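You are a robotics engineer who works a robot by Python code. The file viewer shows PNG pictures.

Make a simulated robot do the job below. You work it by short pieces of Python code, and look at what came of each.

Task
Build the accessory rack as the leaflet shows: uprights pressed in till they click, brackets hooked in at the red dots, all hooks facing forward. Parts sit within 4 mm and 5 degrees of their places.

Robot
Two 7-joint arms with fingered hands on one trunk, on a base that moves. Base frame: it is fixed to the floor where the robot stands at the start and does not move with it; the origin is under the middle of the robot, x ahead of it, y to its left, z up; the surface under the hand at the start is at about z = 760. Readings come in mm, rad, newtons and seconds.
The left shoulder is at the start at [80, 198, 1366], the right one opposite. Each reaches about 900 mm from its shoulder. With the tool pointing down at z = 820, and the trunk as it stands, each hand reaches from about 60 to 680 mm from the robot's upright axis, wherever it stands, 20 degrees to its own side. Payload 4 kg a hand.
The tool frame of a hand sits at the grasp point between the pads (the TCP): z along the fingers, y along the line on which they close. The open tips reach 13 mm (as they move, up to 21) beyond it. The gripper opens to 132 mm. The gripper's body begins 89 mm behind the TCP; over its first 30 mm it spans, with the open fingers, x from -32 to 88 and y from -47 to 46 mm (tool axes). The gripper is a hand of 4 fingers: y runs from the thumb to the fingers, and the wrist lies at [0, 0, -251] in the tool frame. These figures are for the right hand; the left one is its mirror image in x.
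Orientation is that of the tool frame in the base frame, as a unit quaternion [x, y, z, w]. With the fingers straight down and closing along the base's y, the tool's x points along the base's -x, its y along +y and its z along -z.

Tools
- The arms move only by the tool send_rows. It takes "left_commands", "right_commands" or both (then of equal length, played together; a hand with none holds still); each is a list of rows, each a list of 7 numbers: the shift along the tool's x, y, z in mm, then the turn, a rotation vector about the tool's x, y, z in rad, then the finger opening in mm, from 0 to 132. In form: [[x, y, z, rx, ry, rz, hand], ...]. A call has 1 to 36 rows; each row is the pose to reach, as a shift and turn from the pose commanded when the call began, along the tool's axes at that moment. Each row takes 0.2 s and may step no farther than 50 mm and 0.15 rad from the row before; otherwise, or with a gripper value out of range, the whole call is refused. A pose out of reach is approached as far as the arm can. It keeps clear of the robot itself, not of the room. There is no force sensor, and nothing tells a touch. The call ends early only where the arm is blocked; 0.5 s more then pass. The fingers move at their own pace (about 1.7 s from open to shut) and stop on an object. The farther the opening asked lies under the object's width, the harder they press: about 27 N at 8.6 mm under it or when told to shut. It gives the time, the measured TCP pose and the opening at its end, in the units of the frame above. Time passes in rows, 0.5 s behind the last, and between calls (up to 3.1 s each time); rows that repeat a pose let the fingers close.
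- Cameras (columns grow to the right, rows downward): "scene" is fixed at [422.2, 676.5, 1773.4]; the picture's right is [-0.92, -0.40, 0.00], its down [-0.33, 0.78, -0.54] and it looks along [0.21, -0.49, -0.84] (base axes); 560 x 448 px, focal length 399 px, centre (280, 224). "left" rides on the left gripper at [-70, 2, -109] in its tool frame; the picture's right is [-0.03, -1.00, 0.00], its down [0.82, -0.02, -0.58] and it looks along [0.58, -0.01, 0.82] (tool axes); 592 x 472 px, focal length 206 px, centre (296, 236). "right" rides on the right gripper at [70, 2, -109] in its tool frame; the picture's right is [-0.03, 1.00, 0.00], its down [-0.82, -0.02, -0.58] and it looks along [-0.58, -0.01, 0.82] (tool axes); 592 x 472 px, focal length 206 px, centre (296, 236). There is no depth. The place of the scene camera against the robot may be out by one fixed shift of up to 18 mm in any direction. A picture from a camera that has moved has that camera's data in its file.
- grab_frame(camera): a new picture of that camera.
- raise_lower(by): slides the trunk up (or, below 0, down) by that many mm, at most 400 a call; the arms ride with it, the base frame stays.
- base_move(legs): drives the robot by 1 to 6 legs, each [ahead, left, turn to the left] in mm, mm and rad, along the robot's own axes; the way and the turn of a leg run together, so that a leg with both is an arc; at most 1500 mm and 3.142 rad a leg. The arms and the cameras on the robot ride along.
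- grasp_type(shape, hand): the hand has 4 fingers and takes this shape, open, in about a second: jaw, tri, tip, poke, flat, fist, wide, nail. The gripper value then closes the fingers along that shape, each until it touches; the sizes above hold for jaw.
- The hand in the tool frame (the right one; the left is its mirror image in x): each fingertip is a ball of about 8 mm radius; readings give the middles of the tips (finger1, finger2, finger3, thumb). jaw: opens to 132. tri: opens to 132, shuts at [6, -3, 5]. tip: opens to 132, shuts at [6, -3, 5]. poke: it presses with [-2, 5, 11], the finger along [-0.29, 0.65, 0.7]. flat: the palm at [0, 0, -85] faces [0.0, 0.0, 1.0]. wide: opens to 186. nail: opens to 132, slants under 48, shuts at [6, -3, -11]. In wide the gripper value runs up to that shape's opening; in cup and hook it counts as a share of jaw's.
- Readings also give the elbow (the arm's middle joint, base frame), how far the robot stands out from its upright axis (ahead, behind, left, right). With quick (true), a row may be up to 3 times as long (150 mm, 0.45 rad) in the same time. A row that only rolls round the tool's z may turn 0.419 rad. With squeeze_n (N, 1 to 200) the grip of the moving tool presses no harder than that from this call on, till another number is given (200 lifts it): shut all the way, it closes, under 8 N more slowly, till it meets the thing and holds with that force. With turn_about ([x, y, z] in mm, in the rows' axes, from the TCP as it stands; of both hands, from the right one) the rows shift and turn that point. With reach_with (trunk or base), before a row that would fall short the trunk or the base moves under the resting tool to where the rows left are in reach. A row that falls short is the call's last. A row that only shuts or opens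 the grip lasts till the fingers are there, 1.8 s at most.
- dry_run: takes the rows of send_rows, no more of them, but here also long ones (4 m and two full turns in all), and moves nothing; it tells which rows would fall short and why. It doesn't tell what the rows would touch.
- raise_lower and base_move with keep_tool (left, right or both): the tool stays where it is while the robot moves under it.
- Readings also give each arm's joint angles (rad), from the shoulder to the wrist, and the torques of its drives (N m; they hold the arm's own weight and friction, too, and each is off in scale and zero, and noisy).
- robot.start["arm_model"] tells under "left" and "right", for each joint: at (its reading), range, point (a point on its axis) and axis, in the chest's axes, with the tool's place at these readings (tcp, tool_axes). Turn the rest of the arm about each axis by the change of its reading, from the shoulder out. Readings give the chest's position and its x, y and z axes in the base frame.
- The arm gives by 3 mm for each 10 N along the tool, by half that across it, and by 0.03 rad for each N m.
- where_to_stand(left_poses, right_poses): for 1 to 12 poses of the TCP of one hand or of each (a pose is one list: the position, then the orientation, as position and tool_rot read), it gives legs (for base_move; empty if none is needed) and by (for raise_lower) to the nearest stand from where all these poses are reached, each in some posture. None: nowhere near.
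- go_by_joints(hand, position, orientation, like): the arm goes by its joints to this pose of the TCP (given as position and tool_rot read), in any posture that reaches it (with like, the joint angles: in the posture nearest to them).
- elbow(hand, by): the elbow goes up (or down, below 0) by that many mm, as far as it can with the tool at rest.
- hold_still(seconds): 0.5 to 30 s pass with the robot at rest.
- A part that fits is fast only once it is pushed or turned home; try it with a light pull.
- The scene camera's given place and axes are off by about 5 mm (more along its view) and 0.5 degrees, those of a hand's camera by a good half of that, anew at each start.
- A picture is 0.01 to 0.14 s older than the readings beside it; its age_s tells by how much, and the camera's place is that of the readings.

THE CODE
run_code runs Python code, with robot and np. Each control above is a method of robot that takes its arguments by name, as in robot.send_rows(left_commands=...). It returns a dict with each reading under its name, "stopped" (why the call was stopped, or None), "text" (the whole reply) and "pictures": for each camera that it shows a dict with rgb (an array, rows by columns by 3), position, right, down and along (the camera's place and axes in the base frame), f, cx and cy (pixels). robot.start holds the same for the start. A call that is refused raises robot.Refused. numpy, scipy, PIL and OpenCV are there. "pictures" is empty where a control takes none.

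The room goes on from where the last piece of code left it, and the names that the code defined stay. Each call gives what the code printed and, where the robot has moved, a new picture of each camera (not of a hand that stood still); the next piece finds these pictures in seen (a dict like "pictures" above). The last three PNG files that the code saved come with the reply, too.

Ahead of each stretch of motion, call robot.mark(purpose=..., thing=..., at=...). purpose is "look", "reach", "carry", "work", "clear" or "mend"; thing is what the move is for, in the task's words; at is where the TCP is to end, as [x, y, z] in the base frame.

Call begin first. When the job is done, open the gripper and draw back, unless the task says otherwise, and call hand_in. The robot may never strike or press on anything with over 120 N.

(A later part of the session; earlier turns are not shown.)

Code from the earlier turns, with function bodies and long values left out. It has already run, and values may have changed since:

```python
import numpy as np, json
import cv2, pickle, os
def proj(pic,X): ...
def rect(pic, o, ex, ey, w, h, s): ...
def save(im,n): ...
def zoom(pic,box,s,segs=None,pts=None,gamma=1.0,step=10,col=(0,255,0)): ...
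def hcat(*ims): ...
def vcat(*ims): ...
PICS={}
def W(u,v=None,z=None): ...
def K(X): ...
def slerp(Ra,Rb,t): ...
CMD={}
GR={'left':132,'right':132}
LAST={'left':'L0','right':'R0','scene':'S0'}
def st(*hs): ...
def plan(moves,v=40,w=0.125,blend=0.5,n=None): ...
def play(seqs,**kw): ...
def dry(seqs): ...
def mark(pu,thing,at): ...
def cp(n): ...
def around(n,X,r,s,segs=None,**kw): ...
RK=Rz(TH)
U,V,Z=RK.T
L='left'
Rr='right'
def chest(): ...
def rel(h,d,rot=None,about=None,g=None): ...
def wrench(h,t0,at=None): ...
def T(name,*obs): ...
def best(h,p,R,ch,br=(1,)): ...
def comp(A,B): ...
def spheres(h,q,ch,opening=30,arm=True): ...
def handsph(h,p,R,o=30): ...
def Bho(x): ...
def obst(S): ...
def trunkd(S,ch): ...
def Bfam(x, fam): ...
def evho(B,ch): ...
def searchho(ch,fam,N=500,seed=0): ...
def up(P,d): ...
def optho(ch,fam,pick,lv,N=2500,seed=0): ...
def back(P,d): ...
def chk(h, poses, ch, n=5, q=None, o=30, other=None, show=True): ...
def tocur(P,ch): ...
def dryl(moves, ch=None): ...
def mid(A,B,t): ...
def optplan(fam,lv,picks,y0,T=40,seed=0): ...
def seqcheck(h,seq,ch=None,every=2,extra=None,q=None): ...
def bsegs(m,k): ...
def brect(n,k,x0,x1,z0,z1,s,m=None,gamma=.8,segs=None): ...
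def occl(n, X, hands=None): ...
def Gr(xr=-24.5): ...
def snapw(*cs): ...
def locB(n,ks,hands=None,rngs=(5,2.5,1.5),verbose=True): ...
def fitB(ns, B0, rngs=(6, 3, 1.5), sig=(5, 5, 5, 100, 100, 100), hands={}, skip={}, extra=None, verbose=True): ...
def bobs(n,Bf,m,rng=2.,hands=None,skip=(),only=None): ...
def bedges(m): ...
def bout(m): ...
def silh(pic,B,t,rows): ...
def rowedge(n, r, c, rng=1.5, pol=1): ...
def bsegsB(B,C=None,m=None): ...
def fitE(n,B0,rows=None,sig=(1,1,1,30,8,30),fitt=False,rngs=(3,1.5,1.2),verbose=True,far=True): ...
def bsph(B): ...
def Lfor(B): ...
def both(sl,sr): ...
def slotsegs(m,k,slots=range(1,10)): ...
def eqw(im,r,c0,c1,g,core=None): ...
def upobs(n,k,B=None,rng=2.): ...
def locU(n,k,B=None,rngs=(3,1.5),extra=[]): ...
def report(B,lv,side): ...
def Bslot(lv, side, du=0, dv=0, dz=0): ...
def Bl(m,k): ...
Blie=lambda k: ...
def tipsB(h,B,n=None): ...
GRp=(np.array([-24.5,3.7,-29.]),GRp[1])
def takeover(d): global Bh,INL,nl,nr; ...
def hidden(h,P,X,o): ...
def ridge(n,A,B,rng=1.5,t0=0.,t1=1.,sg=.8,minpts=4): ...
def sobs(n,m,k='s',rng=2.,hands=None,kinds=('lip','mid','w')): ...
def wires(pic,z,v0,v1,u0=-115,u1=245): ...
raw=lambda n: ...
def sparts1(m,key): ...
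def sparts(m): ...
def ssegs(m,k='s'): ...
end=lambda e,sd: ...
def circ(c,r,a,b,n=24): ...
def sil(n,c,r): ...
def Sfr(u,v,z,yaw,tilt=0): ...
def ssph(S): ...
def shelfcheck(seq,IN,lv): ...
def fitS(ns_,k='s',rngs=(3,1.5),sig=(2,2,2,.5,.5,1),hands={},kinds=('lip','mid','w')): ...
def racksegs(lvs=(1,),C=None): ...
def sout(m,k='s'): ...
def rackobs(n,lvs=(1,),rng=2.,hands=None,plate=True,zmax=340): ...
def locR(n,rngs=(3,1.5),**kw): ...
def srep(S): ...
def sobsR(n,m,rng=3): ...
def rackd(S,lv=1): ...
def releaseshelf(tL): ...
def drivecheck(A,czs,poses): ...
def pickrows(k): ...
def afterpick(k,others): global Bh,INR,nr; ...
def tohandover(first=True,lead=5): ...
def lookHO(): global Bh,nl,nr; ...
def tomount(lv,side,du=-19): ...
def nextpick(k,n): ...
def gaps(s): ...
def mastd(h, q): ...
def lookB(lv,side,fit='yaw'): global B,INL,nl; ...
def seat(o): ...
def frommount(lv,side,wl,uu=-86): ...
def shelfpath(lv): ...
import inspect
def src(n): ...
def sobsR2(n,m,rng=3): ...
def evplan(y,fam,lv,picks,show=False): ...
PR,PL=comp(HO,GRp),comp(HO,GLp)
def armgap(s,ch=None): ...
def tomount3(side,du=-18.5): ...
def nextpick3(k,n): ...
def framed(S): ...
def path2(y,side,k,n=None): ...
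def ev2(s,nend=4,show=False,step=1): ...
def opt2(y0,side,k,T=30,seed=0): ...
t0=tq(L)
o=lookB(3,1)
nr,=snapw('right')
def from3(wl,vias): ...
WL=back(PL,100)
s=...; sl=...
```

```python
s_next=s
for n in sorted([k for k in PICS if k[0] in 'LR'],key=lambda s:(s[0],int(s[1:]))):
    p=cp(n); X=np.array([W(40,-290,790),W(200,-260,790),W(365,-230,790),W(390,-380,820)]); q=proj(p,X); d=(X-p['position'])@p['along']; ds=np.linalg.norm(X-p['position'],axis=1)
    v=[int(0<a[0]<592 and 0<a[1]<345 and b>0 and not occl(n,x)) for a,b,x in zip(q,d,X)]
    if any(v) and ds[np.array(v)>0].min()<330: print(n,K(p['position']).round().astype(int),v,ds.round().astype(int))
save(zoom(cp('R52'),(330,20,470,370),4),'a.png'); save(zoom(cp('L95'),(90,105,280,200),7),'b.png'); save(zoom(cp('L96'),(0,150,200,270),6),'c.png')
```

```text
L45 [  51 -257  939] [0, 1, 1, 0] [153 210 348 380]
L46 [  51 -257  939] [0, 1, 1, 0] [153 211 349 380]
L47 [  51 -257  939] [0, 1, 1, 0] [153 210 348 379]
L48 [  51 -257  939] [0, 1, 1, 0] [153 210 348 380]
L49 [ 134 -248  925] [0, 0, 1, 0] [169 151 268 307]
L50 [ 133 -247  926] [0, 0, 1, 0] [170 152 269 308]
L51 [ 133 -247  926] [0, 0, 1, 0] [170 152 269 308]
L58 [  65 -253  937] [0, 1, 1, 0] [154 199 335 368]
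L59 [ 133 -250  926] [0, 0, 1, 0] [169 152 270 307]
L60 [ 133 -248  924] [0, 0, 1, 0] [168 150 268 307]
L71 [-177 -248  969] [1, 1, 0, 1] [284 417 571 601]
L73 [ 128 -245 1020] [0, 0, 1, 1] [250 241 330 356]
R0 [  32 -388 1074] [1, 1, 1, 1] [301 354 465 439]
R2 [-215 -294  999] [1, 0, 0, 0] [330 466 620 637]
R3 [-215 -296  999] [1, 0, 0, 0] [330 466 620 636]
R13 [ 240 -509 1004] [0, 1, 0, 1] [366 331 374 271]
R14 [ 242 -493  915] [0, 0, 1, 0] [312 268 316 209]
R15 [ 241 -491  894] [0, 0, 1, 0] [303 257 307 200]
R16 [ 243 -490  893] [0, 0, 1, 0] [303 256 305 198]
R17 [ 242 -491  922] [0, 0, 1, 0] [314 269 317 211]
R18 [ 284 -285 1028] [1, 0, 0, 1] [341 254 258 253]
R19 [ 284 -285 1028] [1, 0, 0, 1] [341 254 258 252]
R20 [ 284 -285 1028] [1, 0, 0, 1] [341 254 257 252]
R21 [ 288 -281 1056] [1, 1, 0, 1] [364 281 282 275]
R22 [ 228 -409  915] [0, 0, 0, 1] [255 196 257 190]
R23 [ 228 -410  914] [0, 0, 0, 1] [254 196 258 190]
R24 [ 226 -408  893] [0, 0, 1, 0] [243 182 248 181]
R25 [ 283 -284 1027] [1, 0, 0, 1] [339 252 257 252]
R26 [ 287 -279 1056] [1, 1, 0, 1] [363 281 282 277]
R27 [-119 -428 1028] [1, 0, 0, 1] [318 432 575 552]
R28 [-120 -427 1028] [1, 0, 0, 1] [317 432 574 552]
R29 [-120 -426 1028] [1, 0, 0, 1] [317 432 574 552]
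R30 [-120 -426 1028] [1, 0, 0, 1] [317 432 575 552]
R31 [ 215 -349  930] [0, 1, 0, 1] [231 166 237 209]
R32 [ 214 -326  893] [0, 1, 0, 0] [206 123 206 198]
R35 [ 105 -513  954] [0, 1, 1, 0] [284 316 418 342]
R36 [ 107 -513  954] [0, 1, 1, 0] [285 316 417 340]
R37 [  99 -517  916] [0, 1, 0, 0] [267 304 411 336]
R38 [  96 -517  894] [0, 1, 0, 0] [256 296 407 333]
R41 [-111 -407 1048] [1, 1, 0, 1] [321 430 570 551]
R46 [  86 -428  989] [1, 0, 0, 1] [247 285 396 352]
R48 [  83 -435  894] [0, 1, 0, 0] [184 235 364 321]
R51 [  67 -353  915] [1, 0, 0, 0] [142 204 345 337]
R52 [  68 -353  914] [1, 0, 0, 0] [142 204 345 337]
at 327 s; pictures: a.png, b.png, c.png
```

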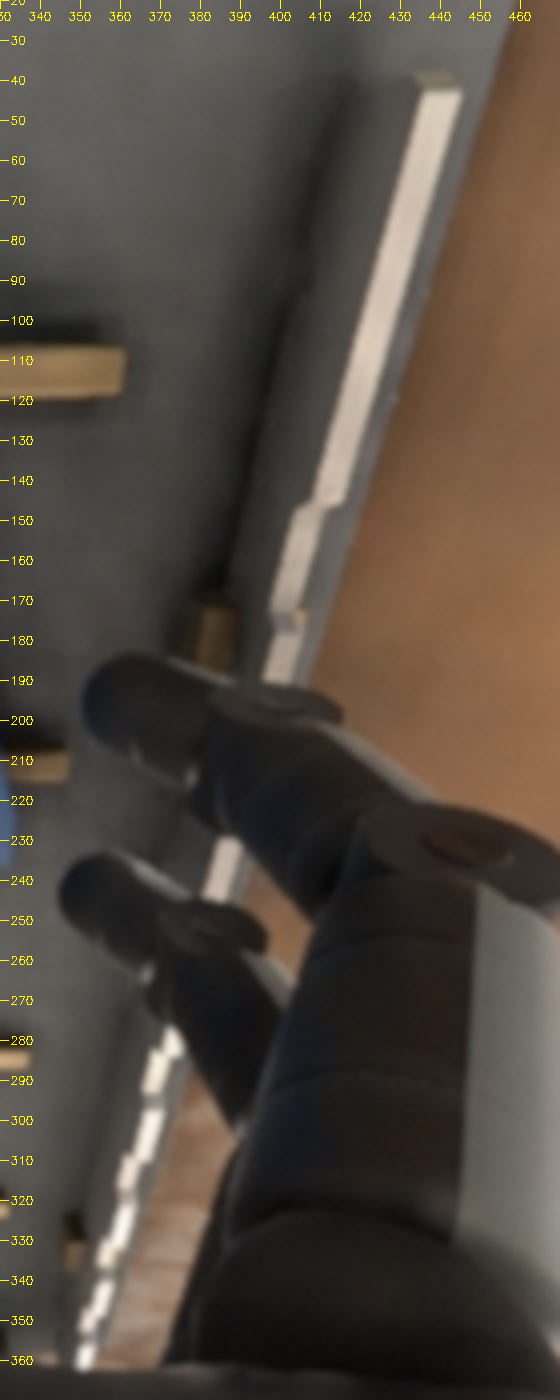

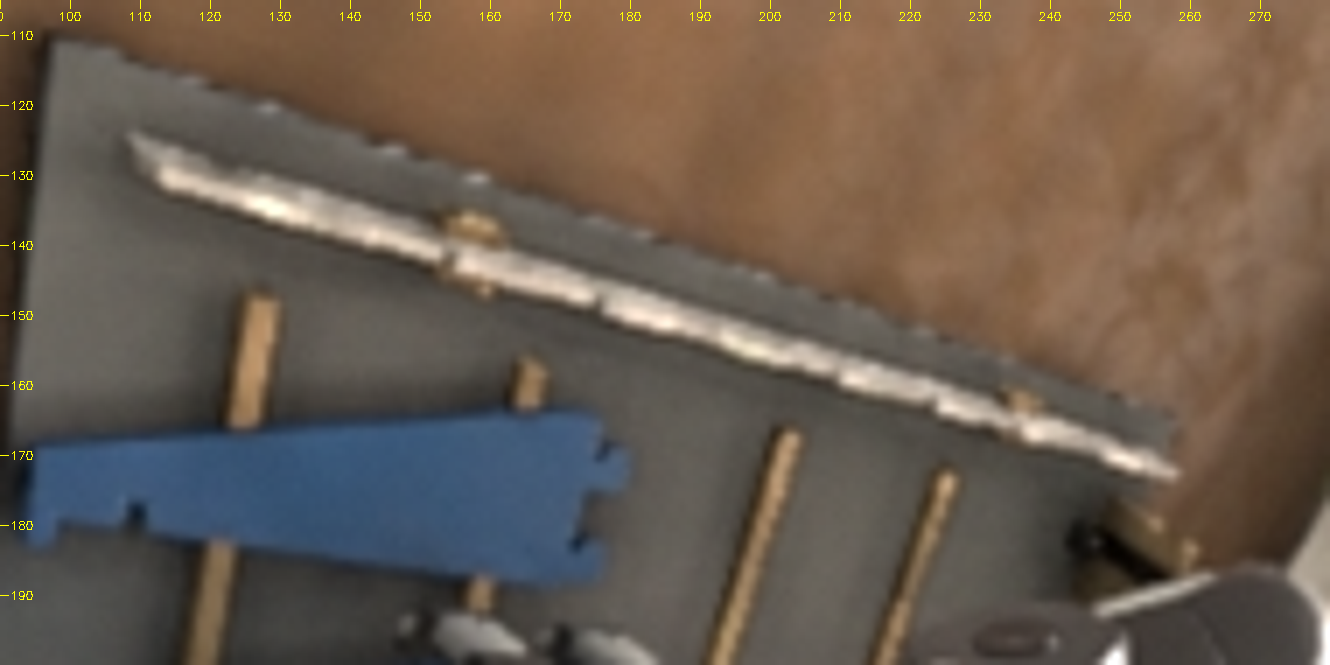

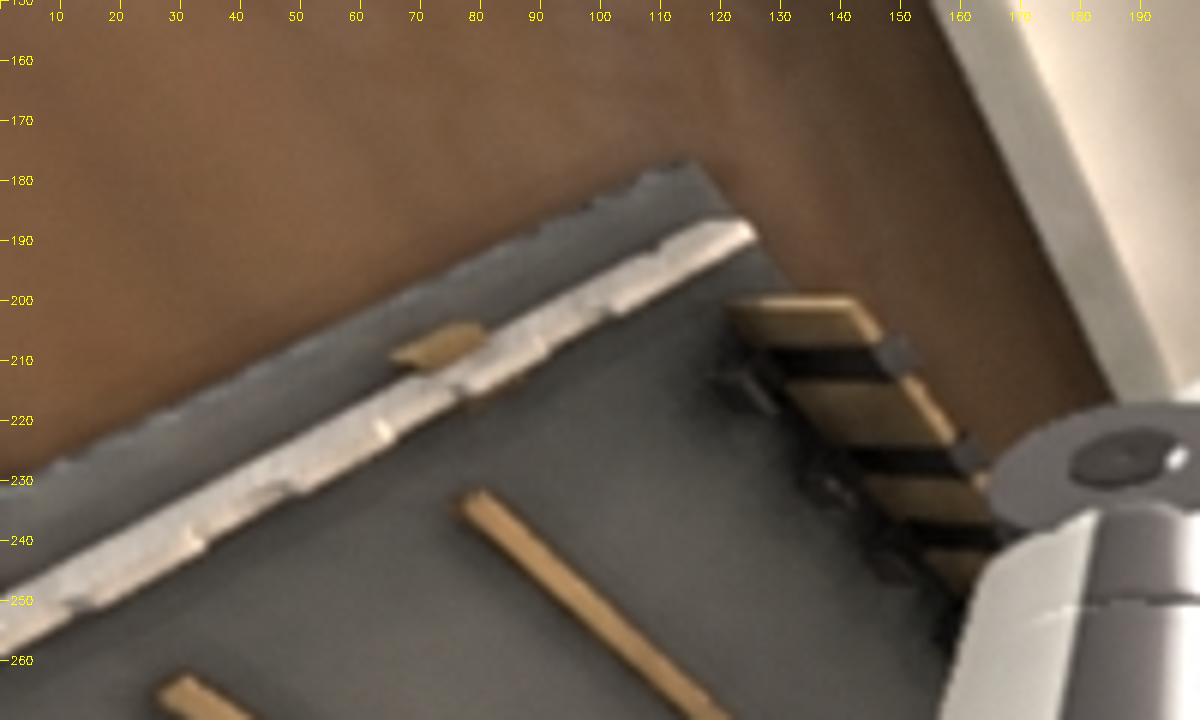

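```python
save(hcat(zoom(cp('R46'),(410,35,510,225),5,gamma=.7),zoom(cp('R47'),(460,70,592,295),4,gamma=.7)),'a.png')
save(hcat(zoom(cp('R48'),(455,110,592,335),4,gamma=.7),zoom(cp('R38'),(430,130,592,345),4,gamma=.7)),'b.png')
save(vcat(around('R21',W(200,-260,790),(160,30),4,gamma=.7),around('R26',W(200,-260,790),(160,30),4,gamma=.7),around('R50',W(280,-250,790),(70,50),7,gamma=.7)),'c.png')
```

```text
at 327 s; pictures: a.png, b.png, c.png
```

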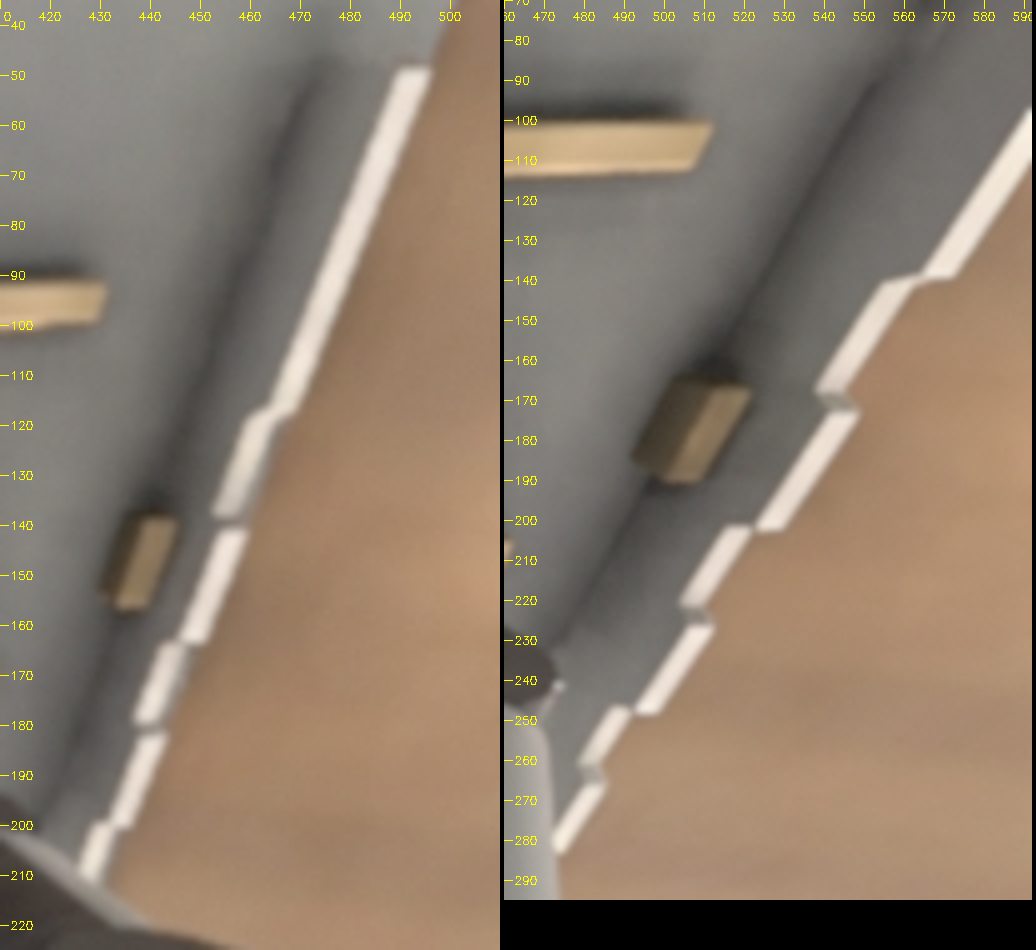

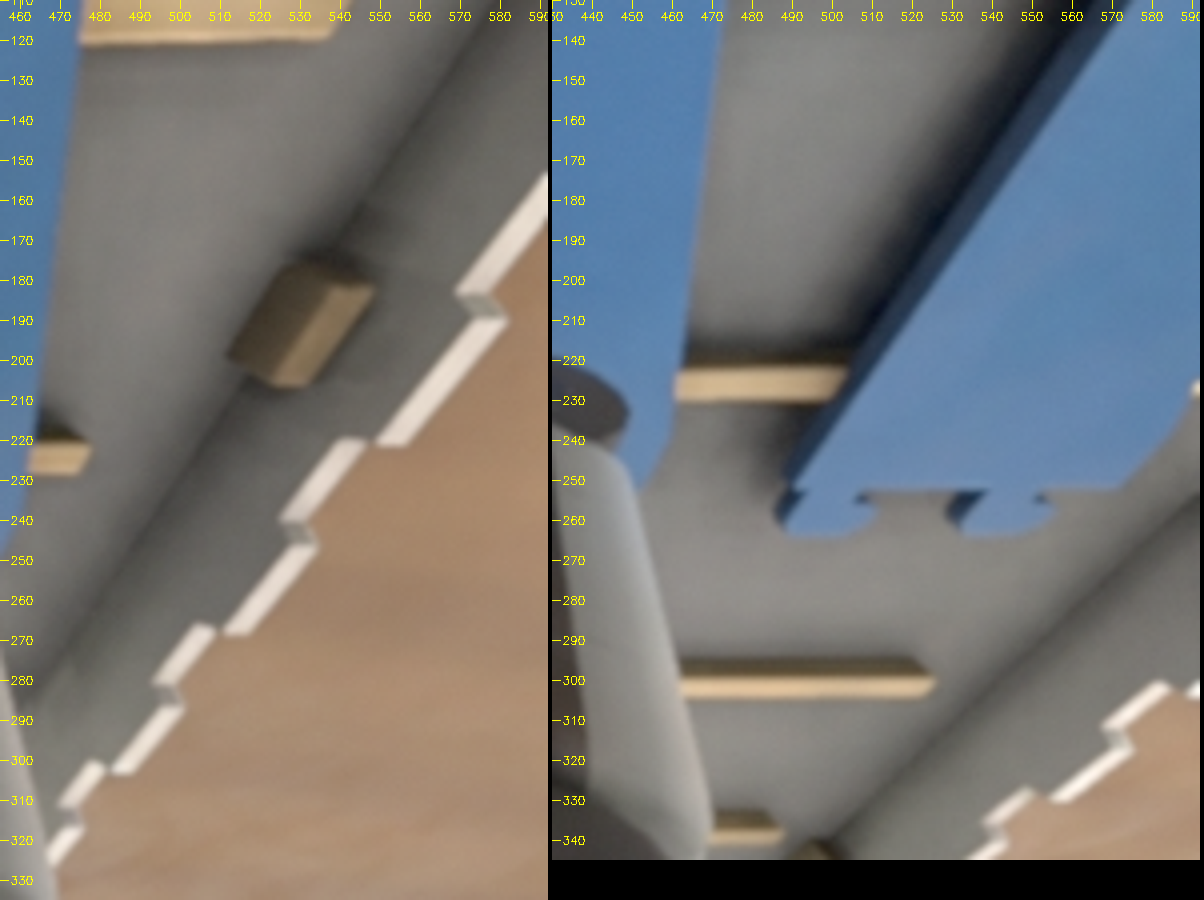

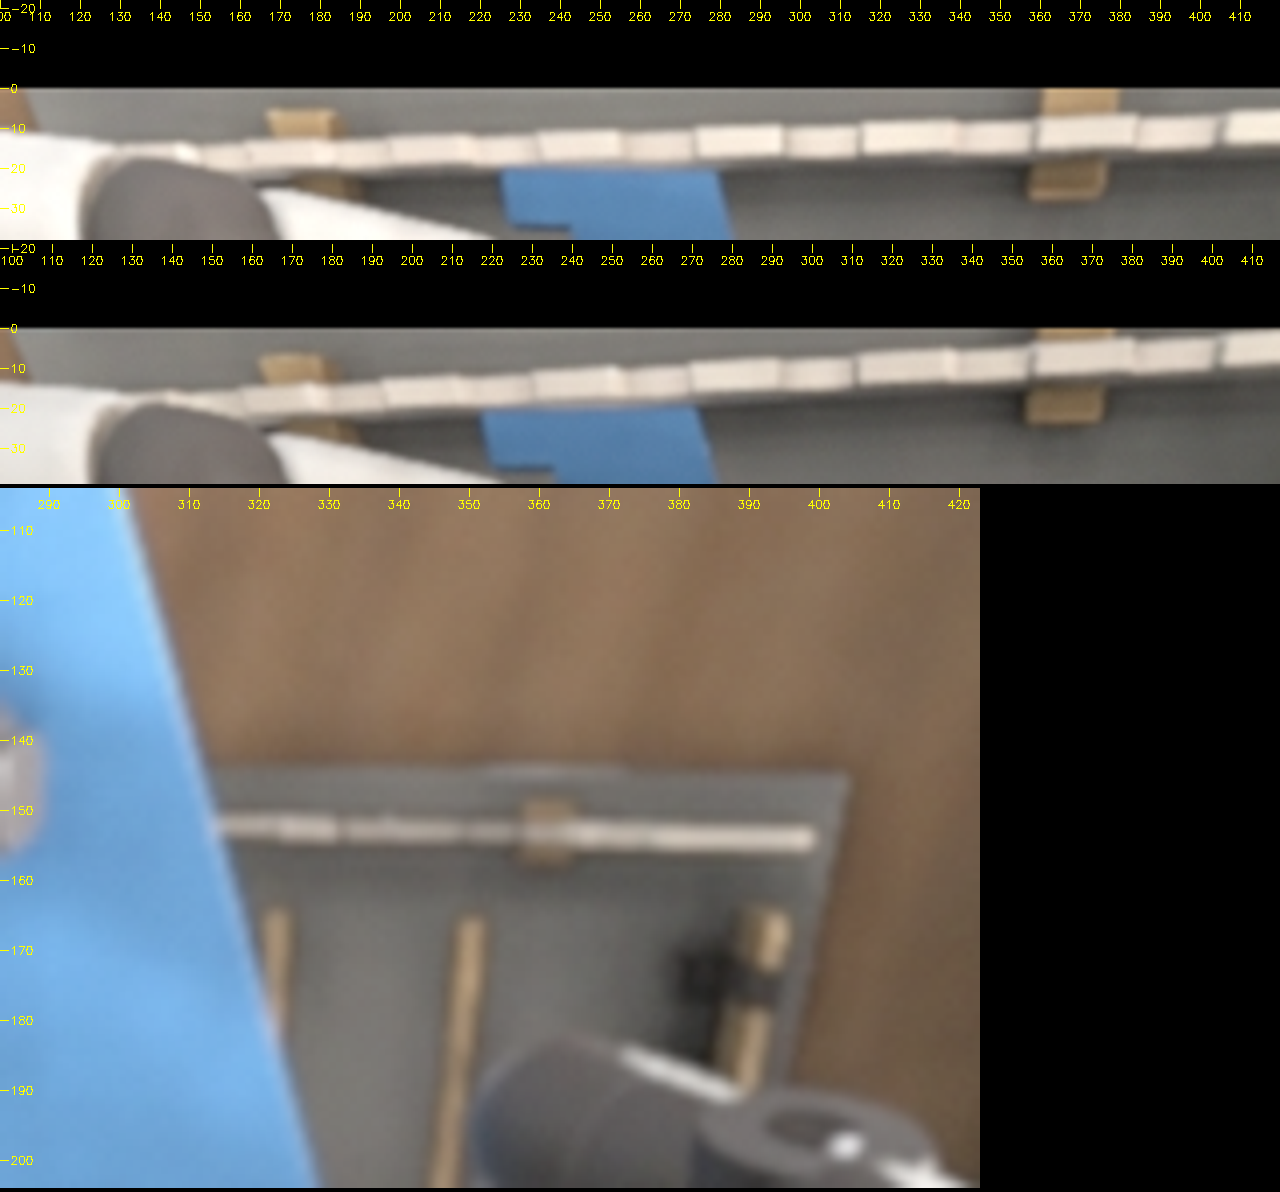

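```python
Pn=[T('end',('R52',(440.4,42.6)),('R46',(493,48.7))),
T('n1a',('R52',(412.5,145.5)),('R46',(466.8,118)),('R47',(569,139.3))),
T('n1b',('R52',(401.7,178)),('R46',(456.5,141)),('R47',(545,172.5)),('R48',(577.7,190))),
T('n2a',('R46',(448.7,163.7)),('R47',(527,202.5)),('R48',(553,221.3))),
T('n2b',('R46',(440.7,182)),('R47',(509.3,226.3)),('R48',(531,247))),
T('n3a',('R46',(434.3,200.3)),('R47',(495.7,248.3)),('R48',(514,268.5))),
T('n1 bottom b',('R47',(541.5,168)),('R48',(573,183.5)),('R46',(455,138.3)),('R52',(400.7,172)))]
Bb=Blie('b1'); print([ (Bb[1].T@(W(p)-Bb[0])).round(1).tolist() for p in Pn]); print(GRp[0])
PK=comp(Bb,GRp); S_=handsph(Rr,*PK,64); k=(S_[:,:3]-Bb[0])@Bb[1]; print(np.c_[k,S_[:,3]][k[:,2]<-60].round(1))
```

```text
end [  39.7 -291.7  789.6] [array([ 0.1, -0.1]), array([-0.1,  0.1])]
n1a [  82.2 -283.9  790.2] [array([0. , 0.6]), array([ 0.1, -0.5]), array([-0.3,  0.2])]
n1b [ 100.2 -282.7  791.5] [array([-0.3,  0.2]), array([0.1, 0. ]), array([0.9, 0.4]), array([-0.8, -0.8])]
n2a [ 119.3 -278.4  791.5] [array([ 0.1, -0.2]), array([0.4, 0.4]), array([-0.6, -0.2])]
n2b [ 137.2 -276.8  792.1] [array([-0.4,  0.2]), array([0.9, 0.5]), array([-0.2, -0.9])]
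n3a [ 156.5 -271.8  791.3] [array([-0.1, -0. ]), array([0.8, 0.2]), array([-0.6, -0.3])]
n1 bottom b [  98.3 -282.4  787.4] [array([ 0.7, -0.2]), array([-0.8, -0.4]), array([ 0.2, -0.4]), array([-0.2,  1.1])]
[[-112.4, 12.3, -94.7], [-69.2, 13.0, -94.9], [-51.3, 14.3, -93.0], [-31.7, 14.3, -93.9], [-13.8, 14.9, -92.4], [6.1, 14.1, -93.9], [-53.1, 10.2, -93.6]]
[-24.5   3.7 -29. ]
[[-42.5  -1.3 -69.    8. ]
 [-42.5   7.4 -73.9   8.5]
 [-42.5  16.  -78.8   9.5]
 [-42.5  25.5 -80.8   9.5]
 [-42.5  34.9 -82.8   9.5]
 [-42.5  44.7 -84.9  11. ]
 [-42.5  57.9 -78.   11. ]
 [-42.5  71.1 -71.1  11. ]
 [ -6.5  -1.3 -69.    8. ]
 [ -6.5   7.4 -73.9   8.5]
 [ -6.5  16.  -78.8   9.5]
 [ -6.5  25.5 -80.8   9.5]
 [ -6.5  34.9 -82.8   9.5]
 [ -6.5  44.7 -84.9  11. ]
 [ -6.5  57.9 -78.   11. ]
 [ -6.5  71.1 -71.1  11. ]]
at 327 s; pictures: none, as the robot has not moved
```

```python
sr=[(p+Blie('b1')[1][:,2]*.5,R,62.6 if g else 0) for p,R,g in pickrows('b1')]
s=both(sl,sr); r=dry(s)
if 'every row is in reach' in r['text']:
    mark('reach','bracket',s[Rr][-1][0]); play(s,squeeze_n=7); st(L); afterpick('b1',[])
    save(zoom(cp(nr),(330,0,500,370),3),'b.png')
    s=tohandover(); r=dry(s); print(armgap(s))
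```

```text
23 rows: every row is in reach
left fingertips at the last pose, as now bent (base frame): [[507.0, -200.0, 1181.0], [497.0, -234.0, 1174.0], [500.0, -238.0, 1186.0], [511.0, -203.0, 1193.0]]
right fingertips at the last pose, as now bent (base frame): [[449.0, -274.0, 776.0], [485.0, -279.0, 776.0], [471.0, -361.0, 776.0], [435.0, -355.0, 776.0]]
left at [ 139.94 -234.44 1185.  ] -cmd [ 0.72 -2.16  0.56] rot-cmd [0.38 0.2  0.18] w 18.8 q [-0.98  0.1   0.81  1.02  2.54  0.82 -0.02]
right at [ 138.58 -340.74  782.2 ] -cmd [ 1.16 -0.2   1.7 ] rot-cmd [ 0.47 -0.06 -0.02] w 48.8 q [0.55 0.09 0.54 0.69 2.68 1.56 1.19]
[[17.4, 24.5, 4.4], [-17.5, 35.1, 4.1], [-18.3, -34.0, 5.1], [17.9, -33.2, 4.3]]
[[-40.9   1.  -53.9]
 [ -6.1   1.5 -64.5]
 [ -5.1   0.3   4.6]
 [-41.3   1.    3.8]]
fitB [  0.6  -0.1  -1.    0.2 -22.1  -0.1] sd [0.06 0.17 0.1  2.89 1.23 2.51] rms 0.41 n 13
[[-42.7   1.1 -51.9]
 [ -8.    1.6 -63.3]
 [ -5.6   0.4   5.7]
 [-41.8   1.1   5.8]]
hand gap [139, 133, 123, 114, 96, 82, 78, 77, 84, 74, 62, 54, 50, 55, 49, 52, 54, 44, 21, 11, 10, 9]
22 rows: every row is in reach
left fingertips at the last pose, as now bent (base frame): [[598.0, -222.0, 1140.0], [587.0, -256.0, 1133.0], [595.0, -265.0, 1168.0], [608.0, -231.0, 1174.0]]
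right fingertips at the last pose, as now bent (base frame): [[620.0, -290.0, 1136.0], [622.0, -326.0, 1126.0], [556.0, -316.0, 1145.0], [564.0, -282.0, 1152.0]]
[69, 73, 70, 62, 48, 42, 44, 51, 42, 38, 39, 38, 37, 39, 43, 46, 51, 54, 32, 12, 9, 9]
at 332 s; pictures: scene, right, left, a.png, b.png
```

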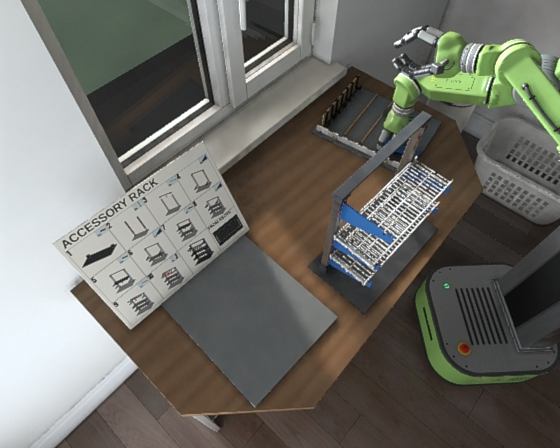

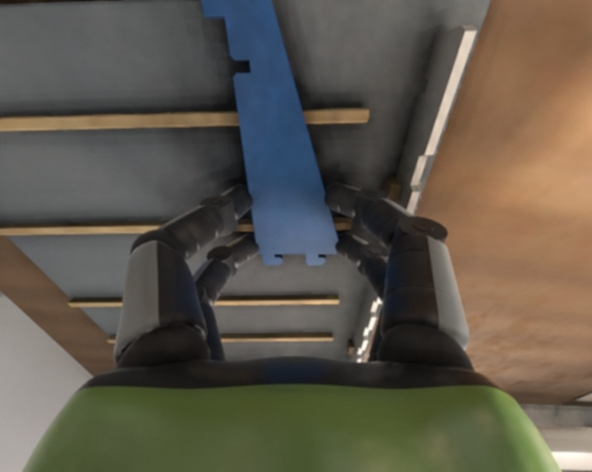

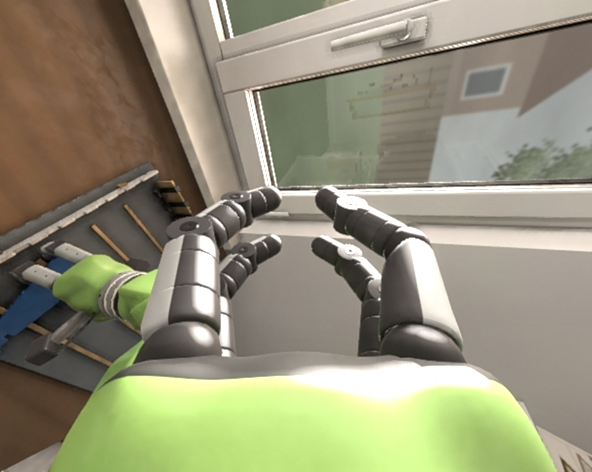

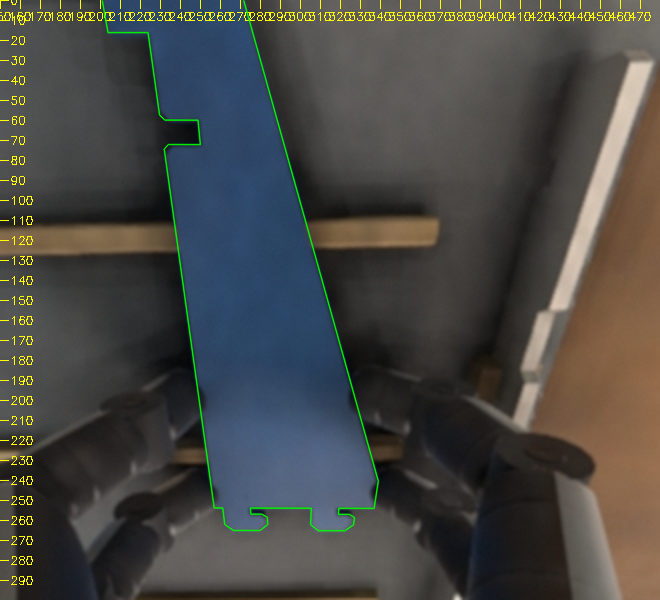

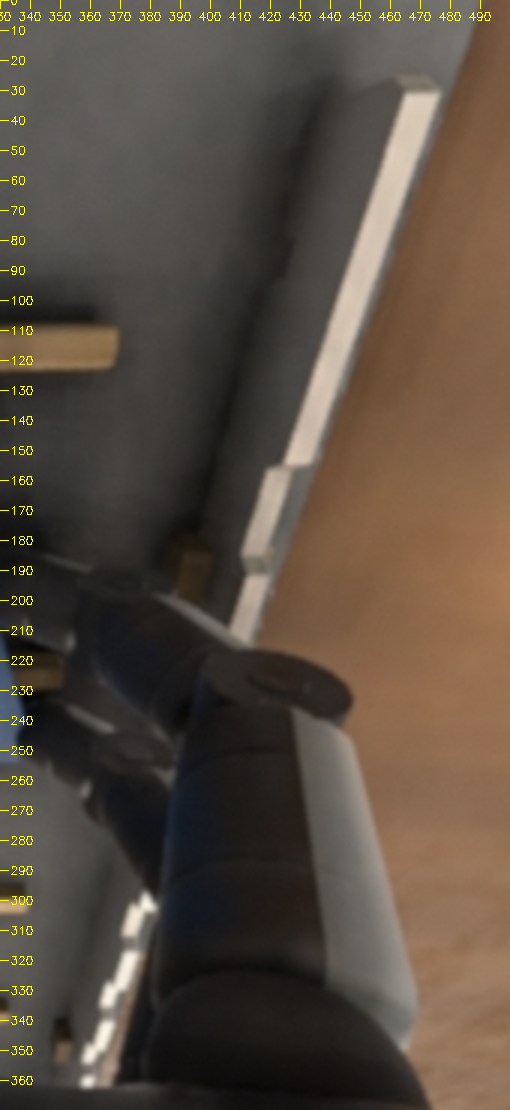

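```python
mark('carry','bracket',s[Rr][-1][0]); play(s); d=lookHO()
```

```text
left at [ 236.04 -226.22 1153.4 ] -cmd [ 1.72 -2.2  -1.24] rot-cmd [0.22 0.12 0.14] w 18.8 q [-0.93  0.58  0.45  0.65  2.53  0.54  0.17]
right at [ 259.05 -283.18 1144.6 ] -cmd [ 0.05 -1.03  1.56] rot-cmd [0.26 0.18 0.08] w 48.7 q [0.6  1.05 0.42 0.28 2.22 2.71 2.09]
[[17.4, 24.5, 4.4], [-17.5, 35.1, 4.1], [-18.3, -34.0, 5.1], [17.9, -33.2, 4.3]]
fitB [ 0.7 -0.4  0.   2.9 -2.9  3.3] sd [0.26 0.27 0.12 7.95 1.67 4.36] rms 0.40 n 8
fitE [ 1.15 -0.91  0.07 12.93  0.96 -4.68  3.9 ] sd [0.44 0.3  1.1  4.4  3.94 2.57 0.  ] rms 0.51 rows 51 cross [(array([-125.,  -18.]), np.float64(168.2)), (array([-125.,    8.]), np.float64(190.58))] [ 0.1 -0.5]
tips mean: right cam [-85.6  -0.9 -17.6] left cam [-86.7  -0.6 -17.8]
shift [-0.4  0.6  1.7]
at 338 s; pictures: scene, right, left, a.png
```

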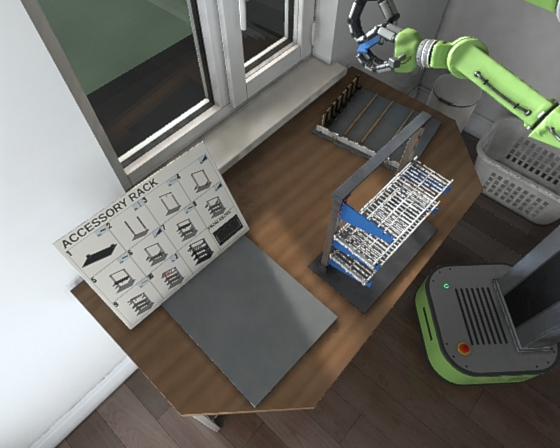

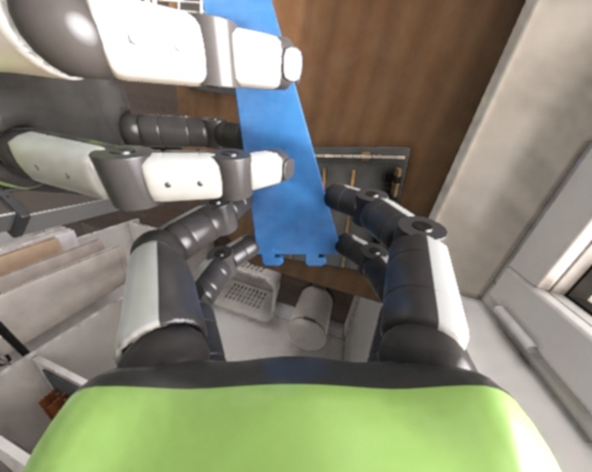

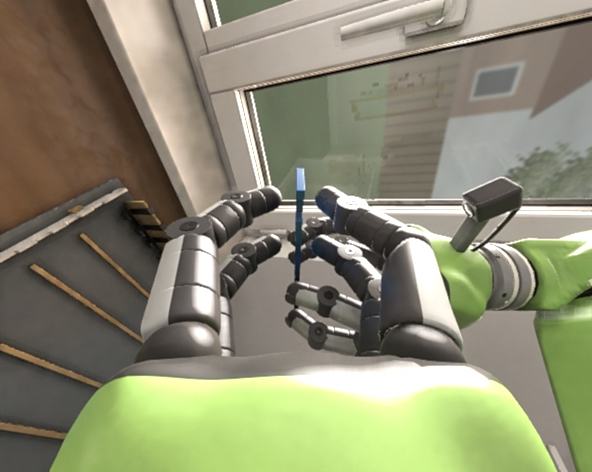

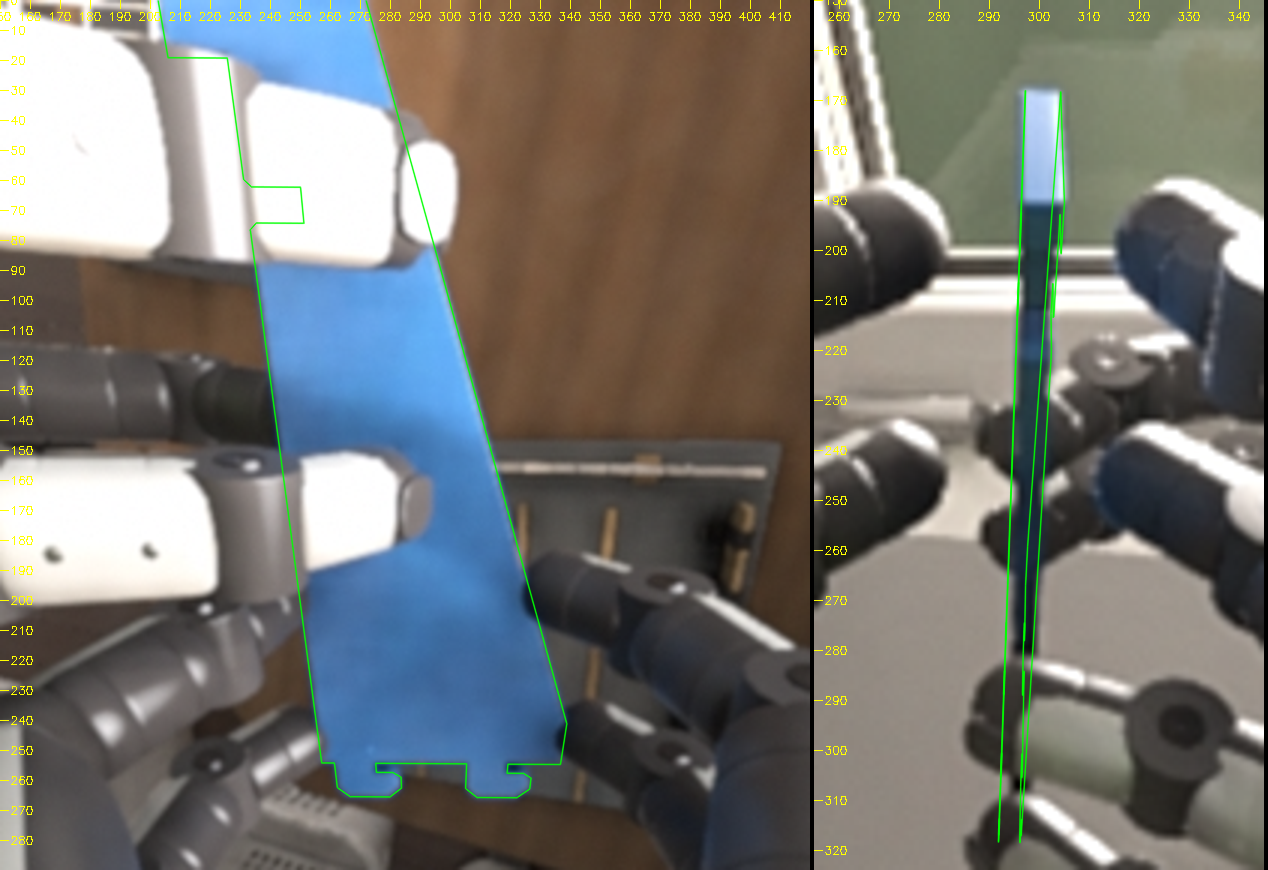

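```python
takeover(d); print(LAST)
```

```text
[[-18.2, 7.7, 6.0], [18.2, 7.1, 4.9], [18.2, -5.6, 4.5], [-18.7, -5.4, 3.8]]
left at [ 235.23 -225.77 1156.4 ] -cmd [ 2.39 -1.71  0.62] rot-cmd [0.38 0.2  0.18] w 0.1 q [-0.93  0.57  0.46  0.66  2.53  0.55  0.17]
right at [ 267.95 -288.34 1170.5 ] -cmd [ 0.41 -2.07  1.12] rot-cmd [0.2  0.09 0.08] w 67.0 q [0.61 1.18 0.34 0.24 2.21 2.72 2.07]
fitB [-0.1  1.5  1.2  1.3  4.1  9. ] sd [ 0.18  0.43  0.1  13.54  2.14  9.34] rms 0.24 n 11
[[-104.7   -7.3  -20.1]
 [ -68.5   -7.2  -15.8]
 [ -68.4    5.5  -15.5]
 [-105.2    5.8  -18. ]]
fitE [ 1.31  1.41 -1.5  21.61  6.42 22.41  3.9 ] sd [0.31 0.05 0.52 3.89 3.46 0.49 0.  ] rms 0.43 rows 137 cross [(array([-125.,  -18.]), np.float64(169.54)), (array([-125.,    8.]), np.float64(192.25)), (array([ 8., -3.]), np.float64(316.74))] [-0.  -0.1  1.6]
[-88.2    0.32 -11.6 ] [-1.24 -0.34 -1.28]
{'left': 'L103', 'right': 'R55', 'scene': 'S41'}
at 342 s; pictures: scene, right, left, a.png
```

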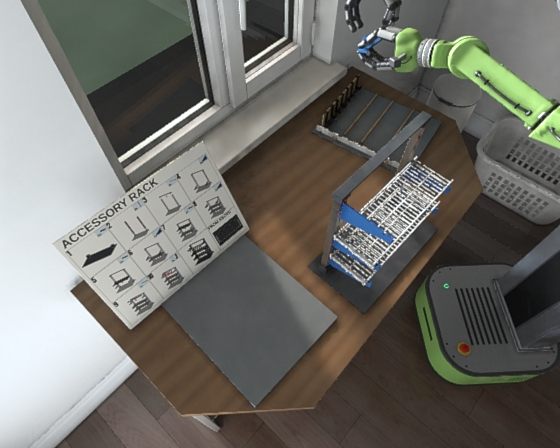

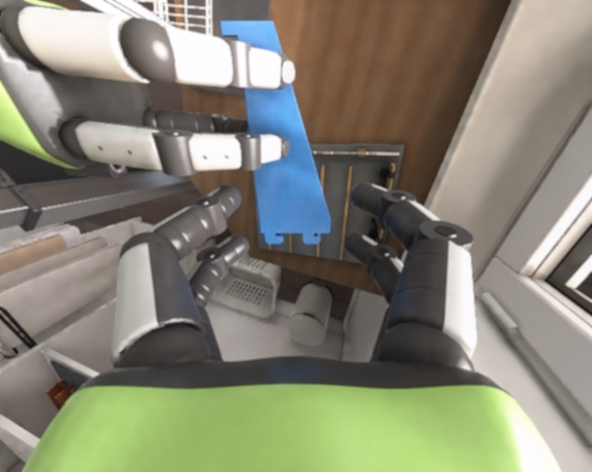

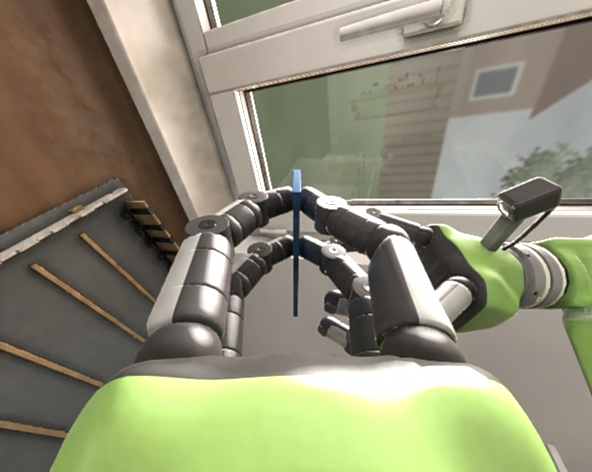

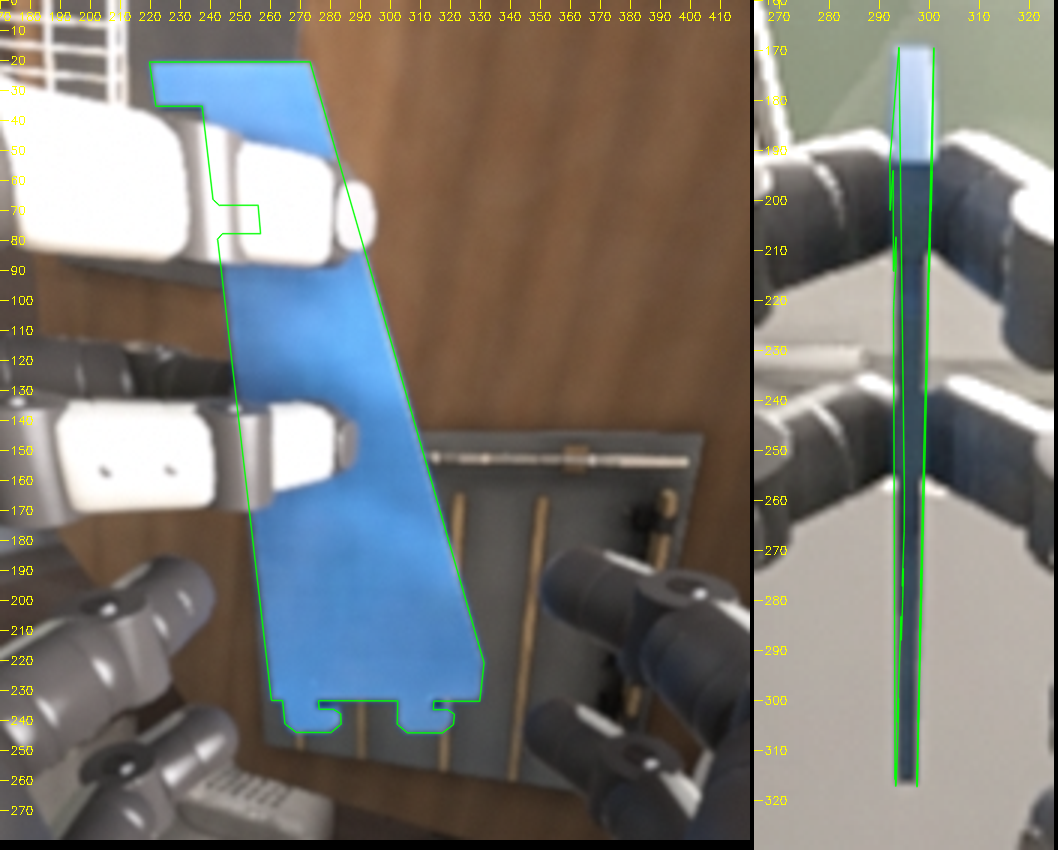

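```python
Bb=Blie('b1'); ex=Bb[1][:,0]; ey=np.cross(Z,ex); print(RK.T@ex)
E0=W(39.7,-291.7,790); 
def side(n,o,w,h,s,gamma=.7): 
    im=rect(cp(n),o,ex,-Z,w,h,s); return (255*(im/255.)**gamma).astype(np.uint8)
rows=[side(n,E0-ex*10+Z*8+ey*sd*2,350,40,4) for n,sd in(('S41',1),('R41',-1),('R40',-1),('R35',-1),('R37',-1),('R46',-1),('R47',-1),('R53',-1),('R31',-1))]
save(vcat(*rows),'a.png')
best_=[]
for n in PICS:
    if n[0]=='S': continue
    p=cp(n)
    for nm,X in(('near',E0+ex*15-Z*15),('far',E0+ex*315-Z*15)):
        q=proj(p,X); d=X-p['position']; dp=d@p['along']
        if 0<q[0]<592 and 0<q[1]<345 and dp>0 and not occl(n,X):
            a=np.linalg.norm(proj(p,X+Z)-q); b=np.linalg.norm(proj(p,X+ex)-q); u_=proj(p,X+Z)-q; v_=proj(p,X+ex)-q
            best_.append((nm,round(float(np.sqrt(abs(u_[0]*v_[1]-u_[1]*v_[0]))),2),n,'+' if -d@ey>0 else '-'))
for nm in('near','far'): print(sorted([b for b in best_ if b[0]==nm],key=lambda b:-b[1])[:14])
```

```text
[0.98 0.17 0.  ]
[('near', 2.19, 'R47', '-'), ('near', 1.78, 'R53', '-'), ('near', 1.39, 'R52', '-'), ('near', 1.38, 'R51', '-'), ('near', 1.12, 'R46', '-'), ('near', 0.84, 'L54', '+'), ('near', 0.82, 'L53', '+'), ('near', 0.66, 'L0', '+'), ('near', 0.64, 'L80', '+'), ('near', 0.61, 'L78', '+'), ('near', 0.61, 'L79', '+'), ('near', 0.59, 'L76', '+'), ('near', 0.59, 'L77', '+'), ('near', 0.58, 'L75', '+')]
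[('far', 1.31, 'R16', '-'), ('far', 1.3, 'R15', '-'), ('far', 1.13, 'R14', '-'), ('far', 1.09, 'R17', '-'), ('far', 0.49, 'R21', '-'), ('far', 0.48, 'R26', '-'), ('far', 0.42, 'L26', '+'), ('far', 0.42, 'L64', '+'), ('far', 0.41, 'L23', '+'), ('far', 0.41, 'L24', '+'), ('far', 0.41, 'L25', '+'), ('far', 0.41, 'L49', '+'), ('far', 0.41, 'L50', '+'), ('far', 0.41, 'L51', '+')]
at 342 s; pictures: a.png
```

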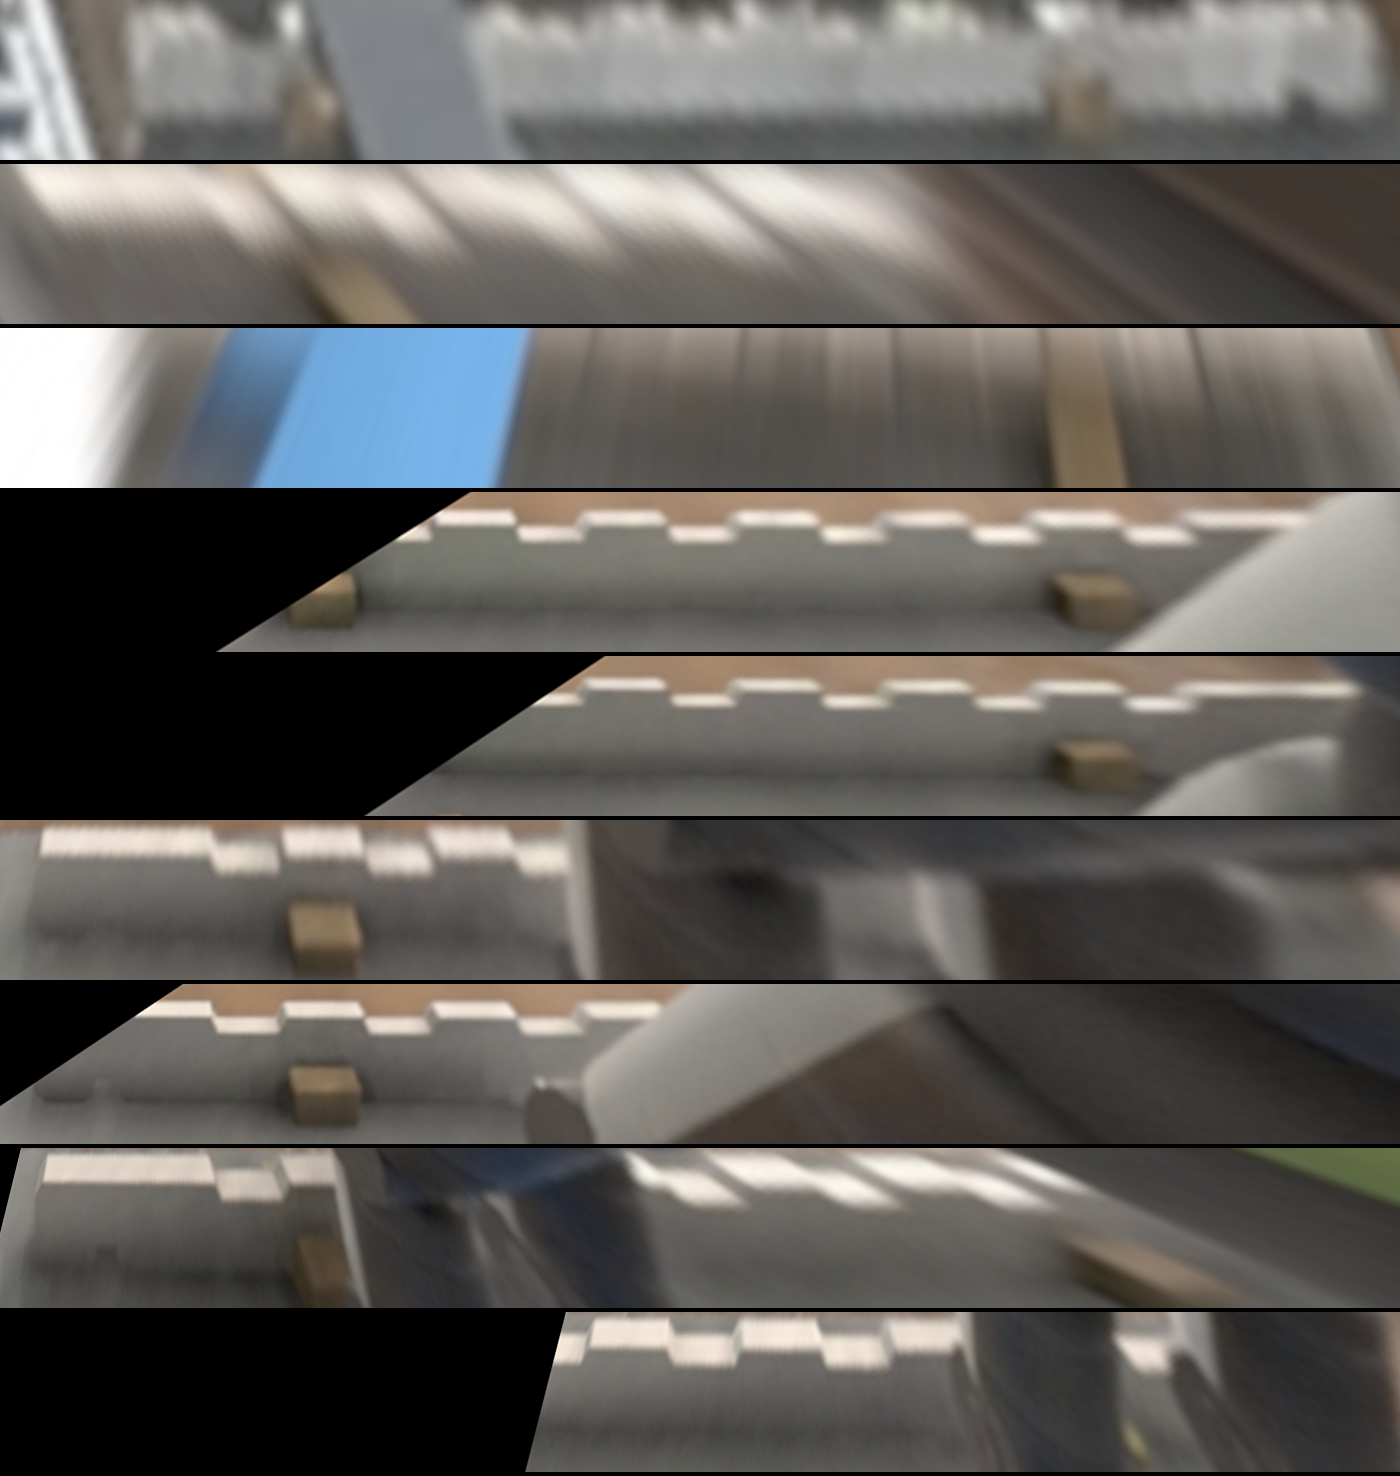

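```python
def stretch(im,lo=2,hi=85):
    a,b=np.percentile(im[im.sum(2)>0],[lo,hi]); return np.clip((im.astype(float)-a)/(b-a)*255,0,255).astype(np.uint8)
def ruler(im,x0,z0,s,step=5):
    im=np.ascontiguousarray(im)
    for x in range(int(np.ceil(x0/step)*step),int(x0+im.shape[1]/s),step):
        c=int((x-x0)*s); cv2.line(im,(c,0),(c,8),(255,255,0),1); cv2.putText(im,str(x),(c-8,20),0,0.38,(255,255,0),1)
    for z in range(int(np.floor(z0/step)*step),int(z0-im.shape[0]/s),-step):
        r=int((z0-z)*s); cv2.line(im,(0,r),(8,r),(255,255,0),1); cv2.putText(im,str(z),(10,r+4),0,0.38,(255,255,0),1)
    return im
A=[ruler(stretch(rect(cp(n),E0-ex*6+Z*6+ey*sd*2,ex,-Z,45,36,10)),-6,6,10) for n,sd in(('R47',-1),('R53',-1),('L54',1))]
Bq=[ruler(stretch(rect(cp(n),E0+ex*295+Z*6+ey*sd*2,ex,-Z,45,36,10)),295,6,10) for n,sd in(('R15',-1),('R14',-1),('S41',1))]
save(vcat(hcat(*A),hcat(*Bq)),'a.png')
for n in PICS:
    if n[0]=='S': continue
    p=cp(n); X=W(275,300,830); q=proj(p,X); d=X-p['position']
    if 0<q[0]<592 and 0<q[1]<345 and d@p['along']>0 and np.linalg.norm(d)<330: print(n,q.round(),round(np.linalg.norm(d)),end='; ')
```

```text
L90 [283. 338.] 327;
at 342 s; pictures: a.png
```

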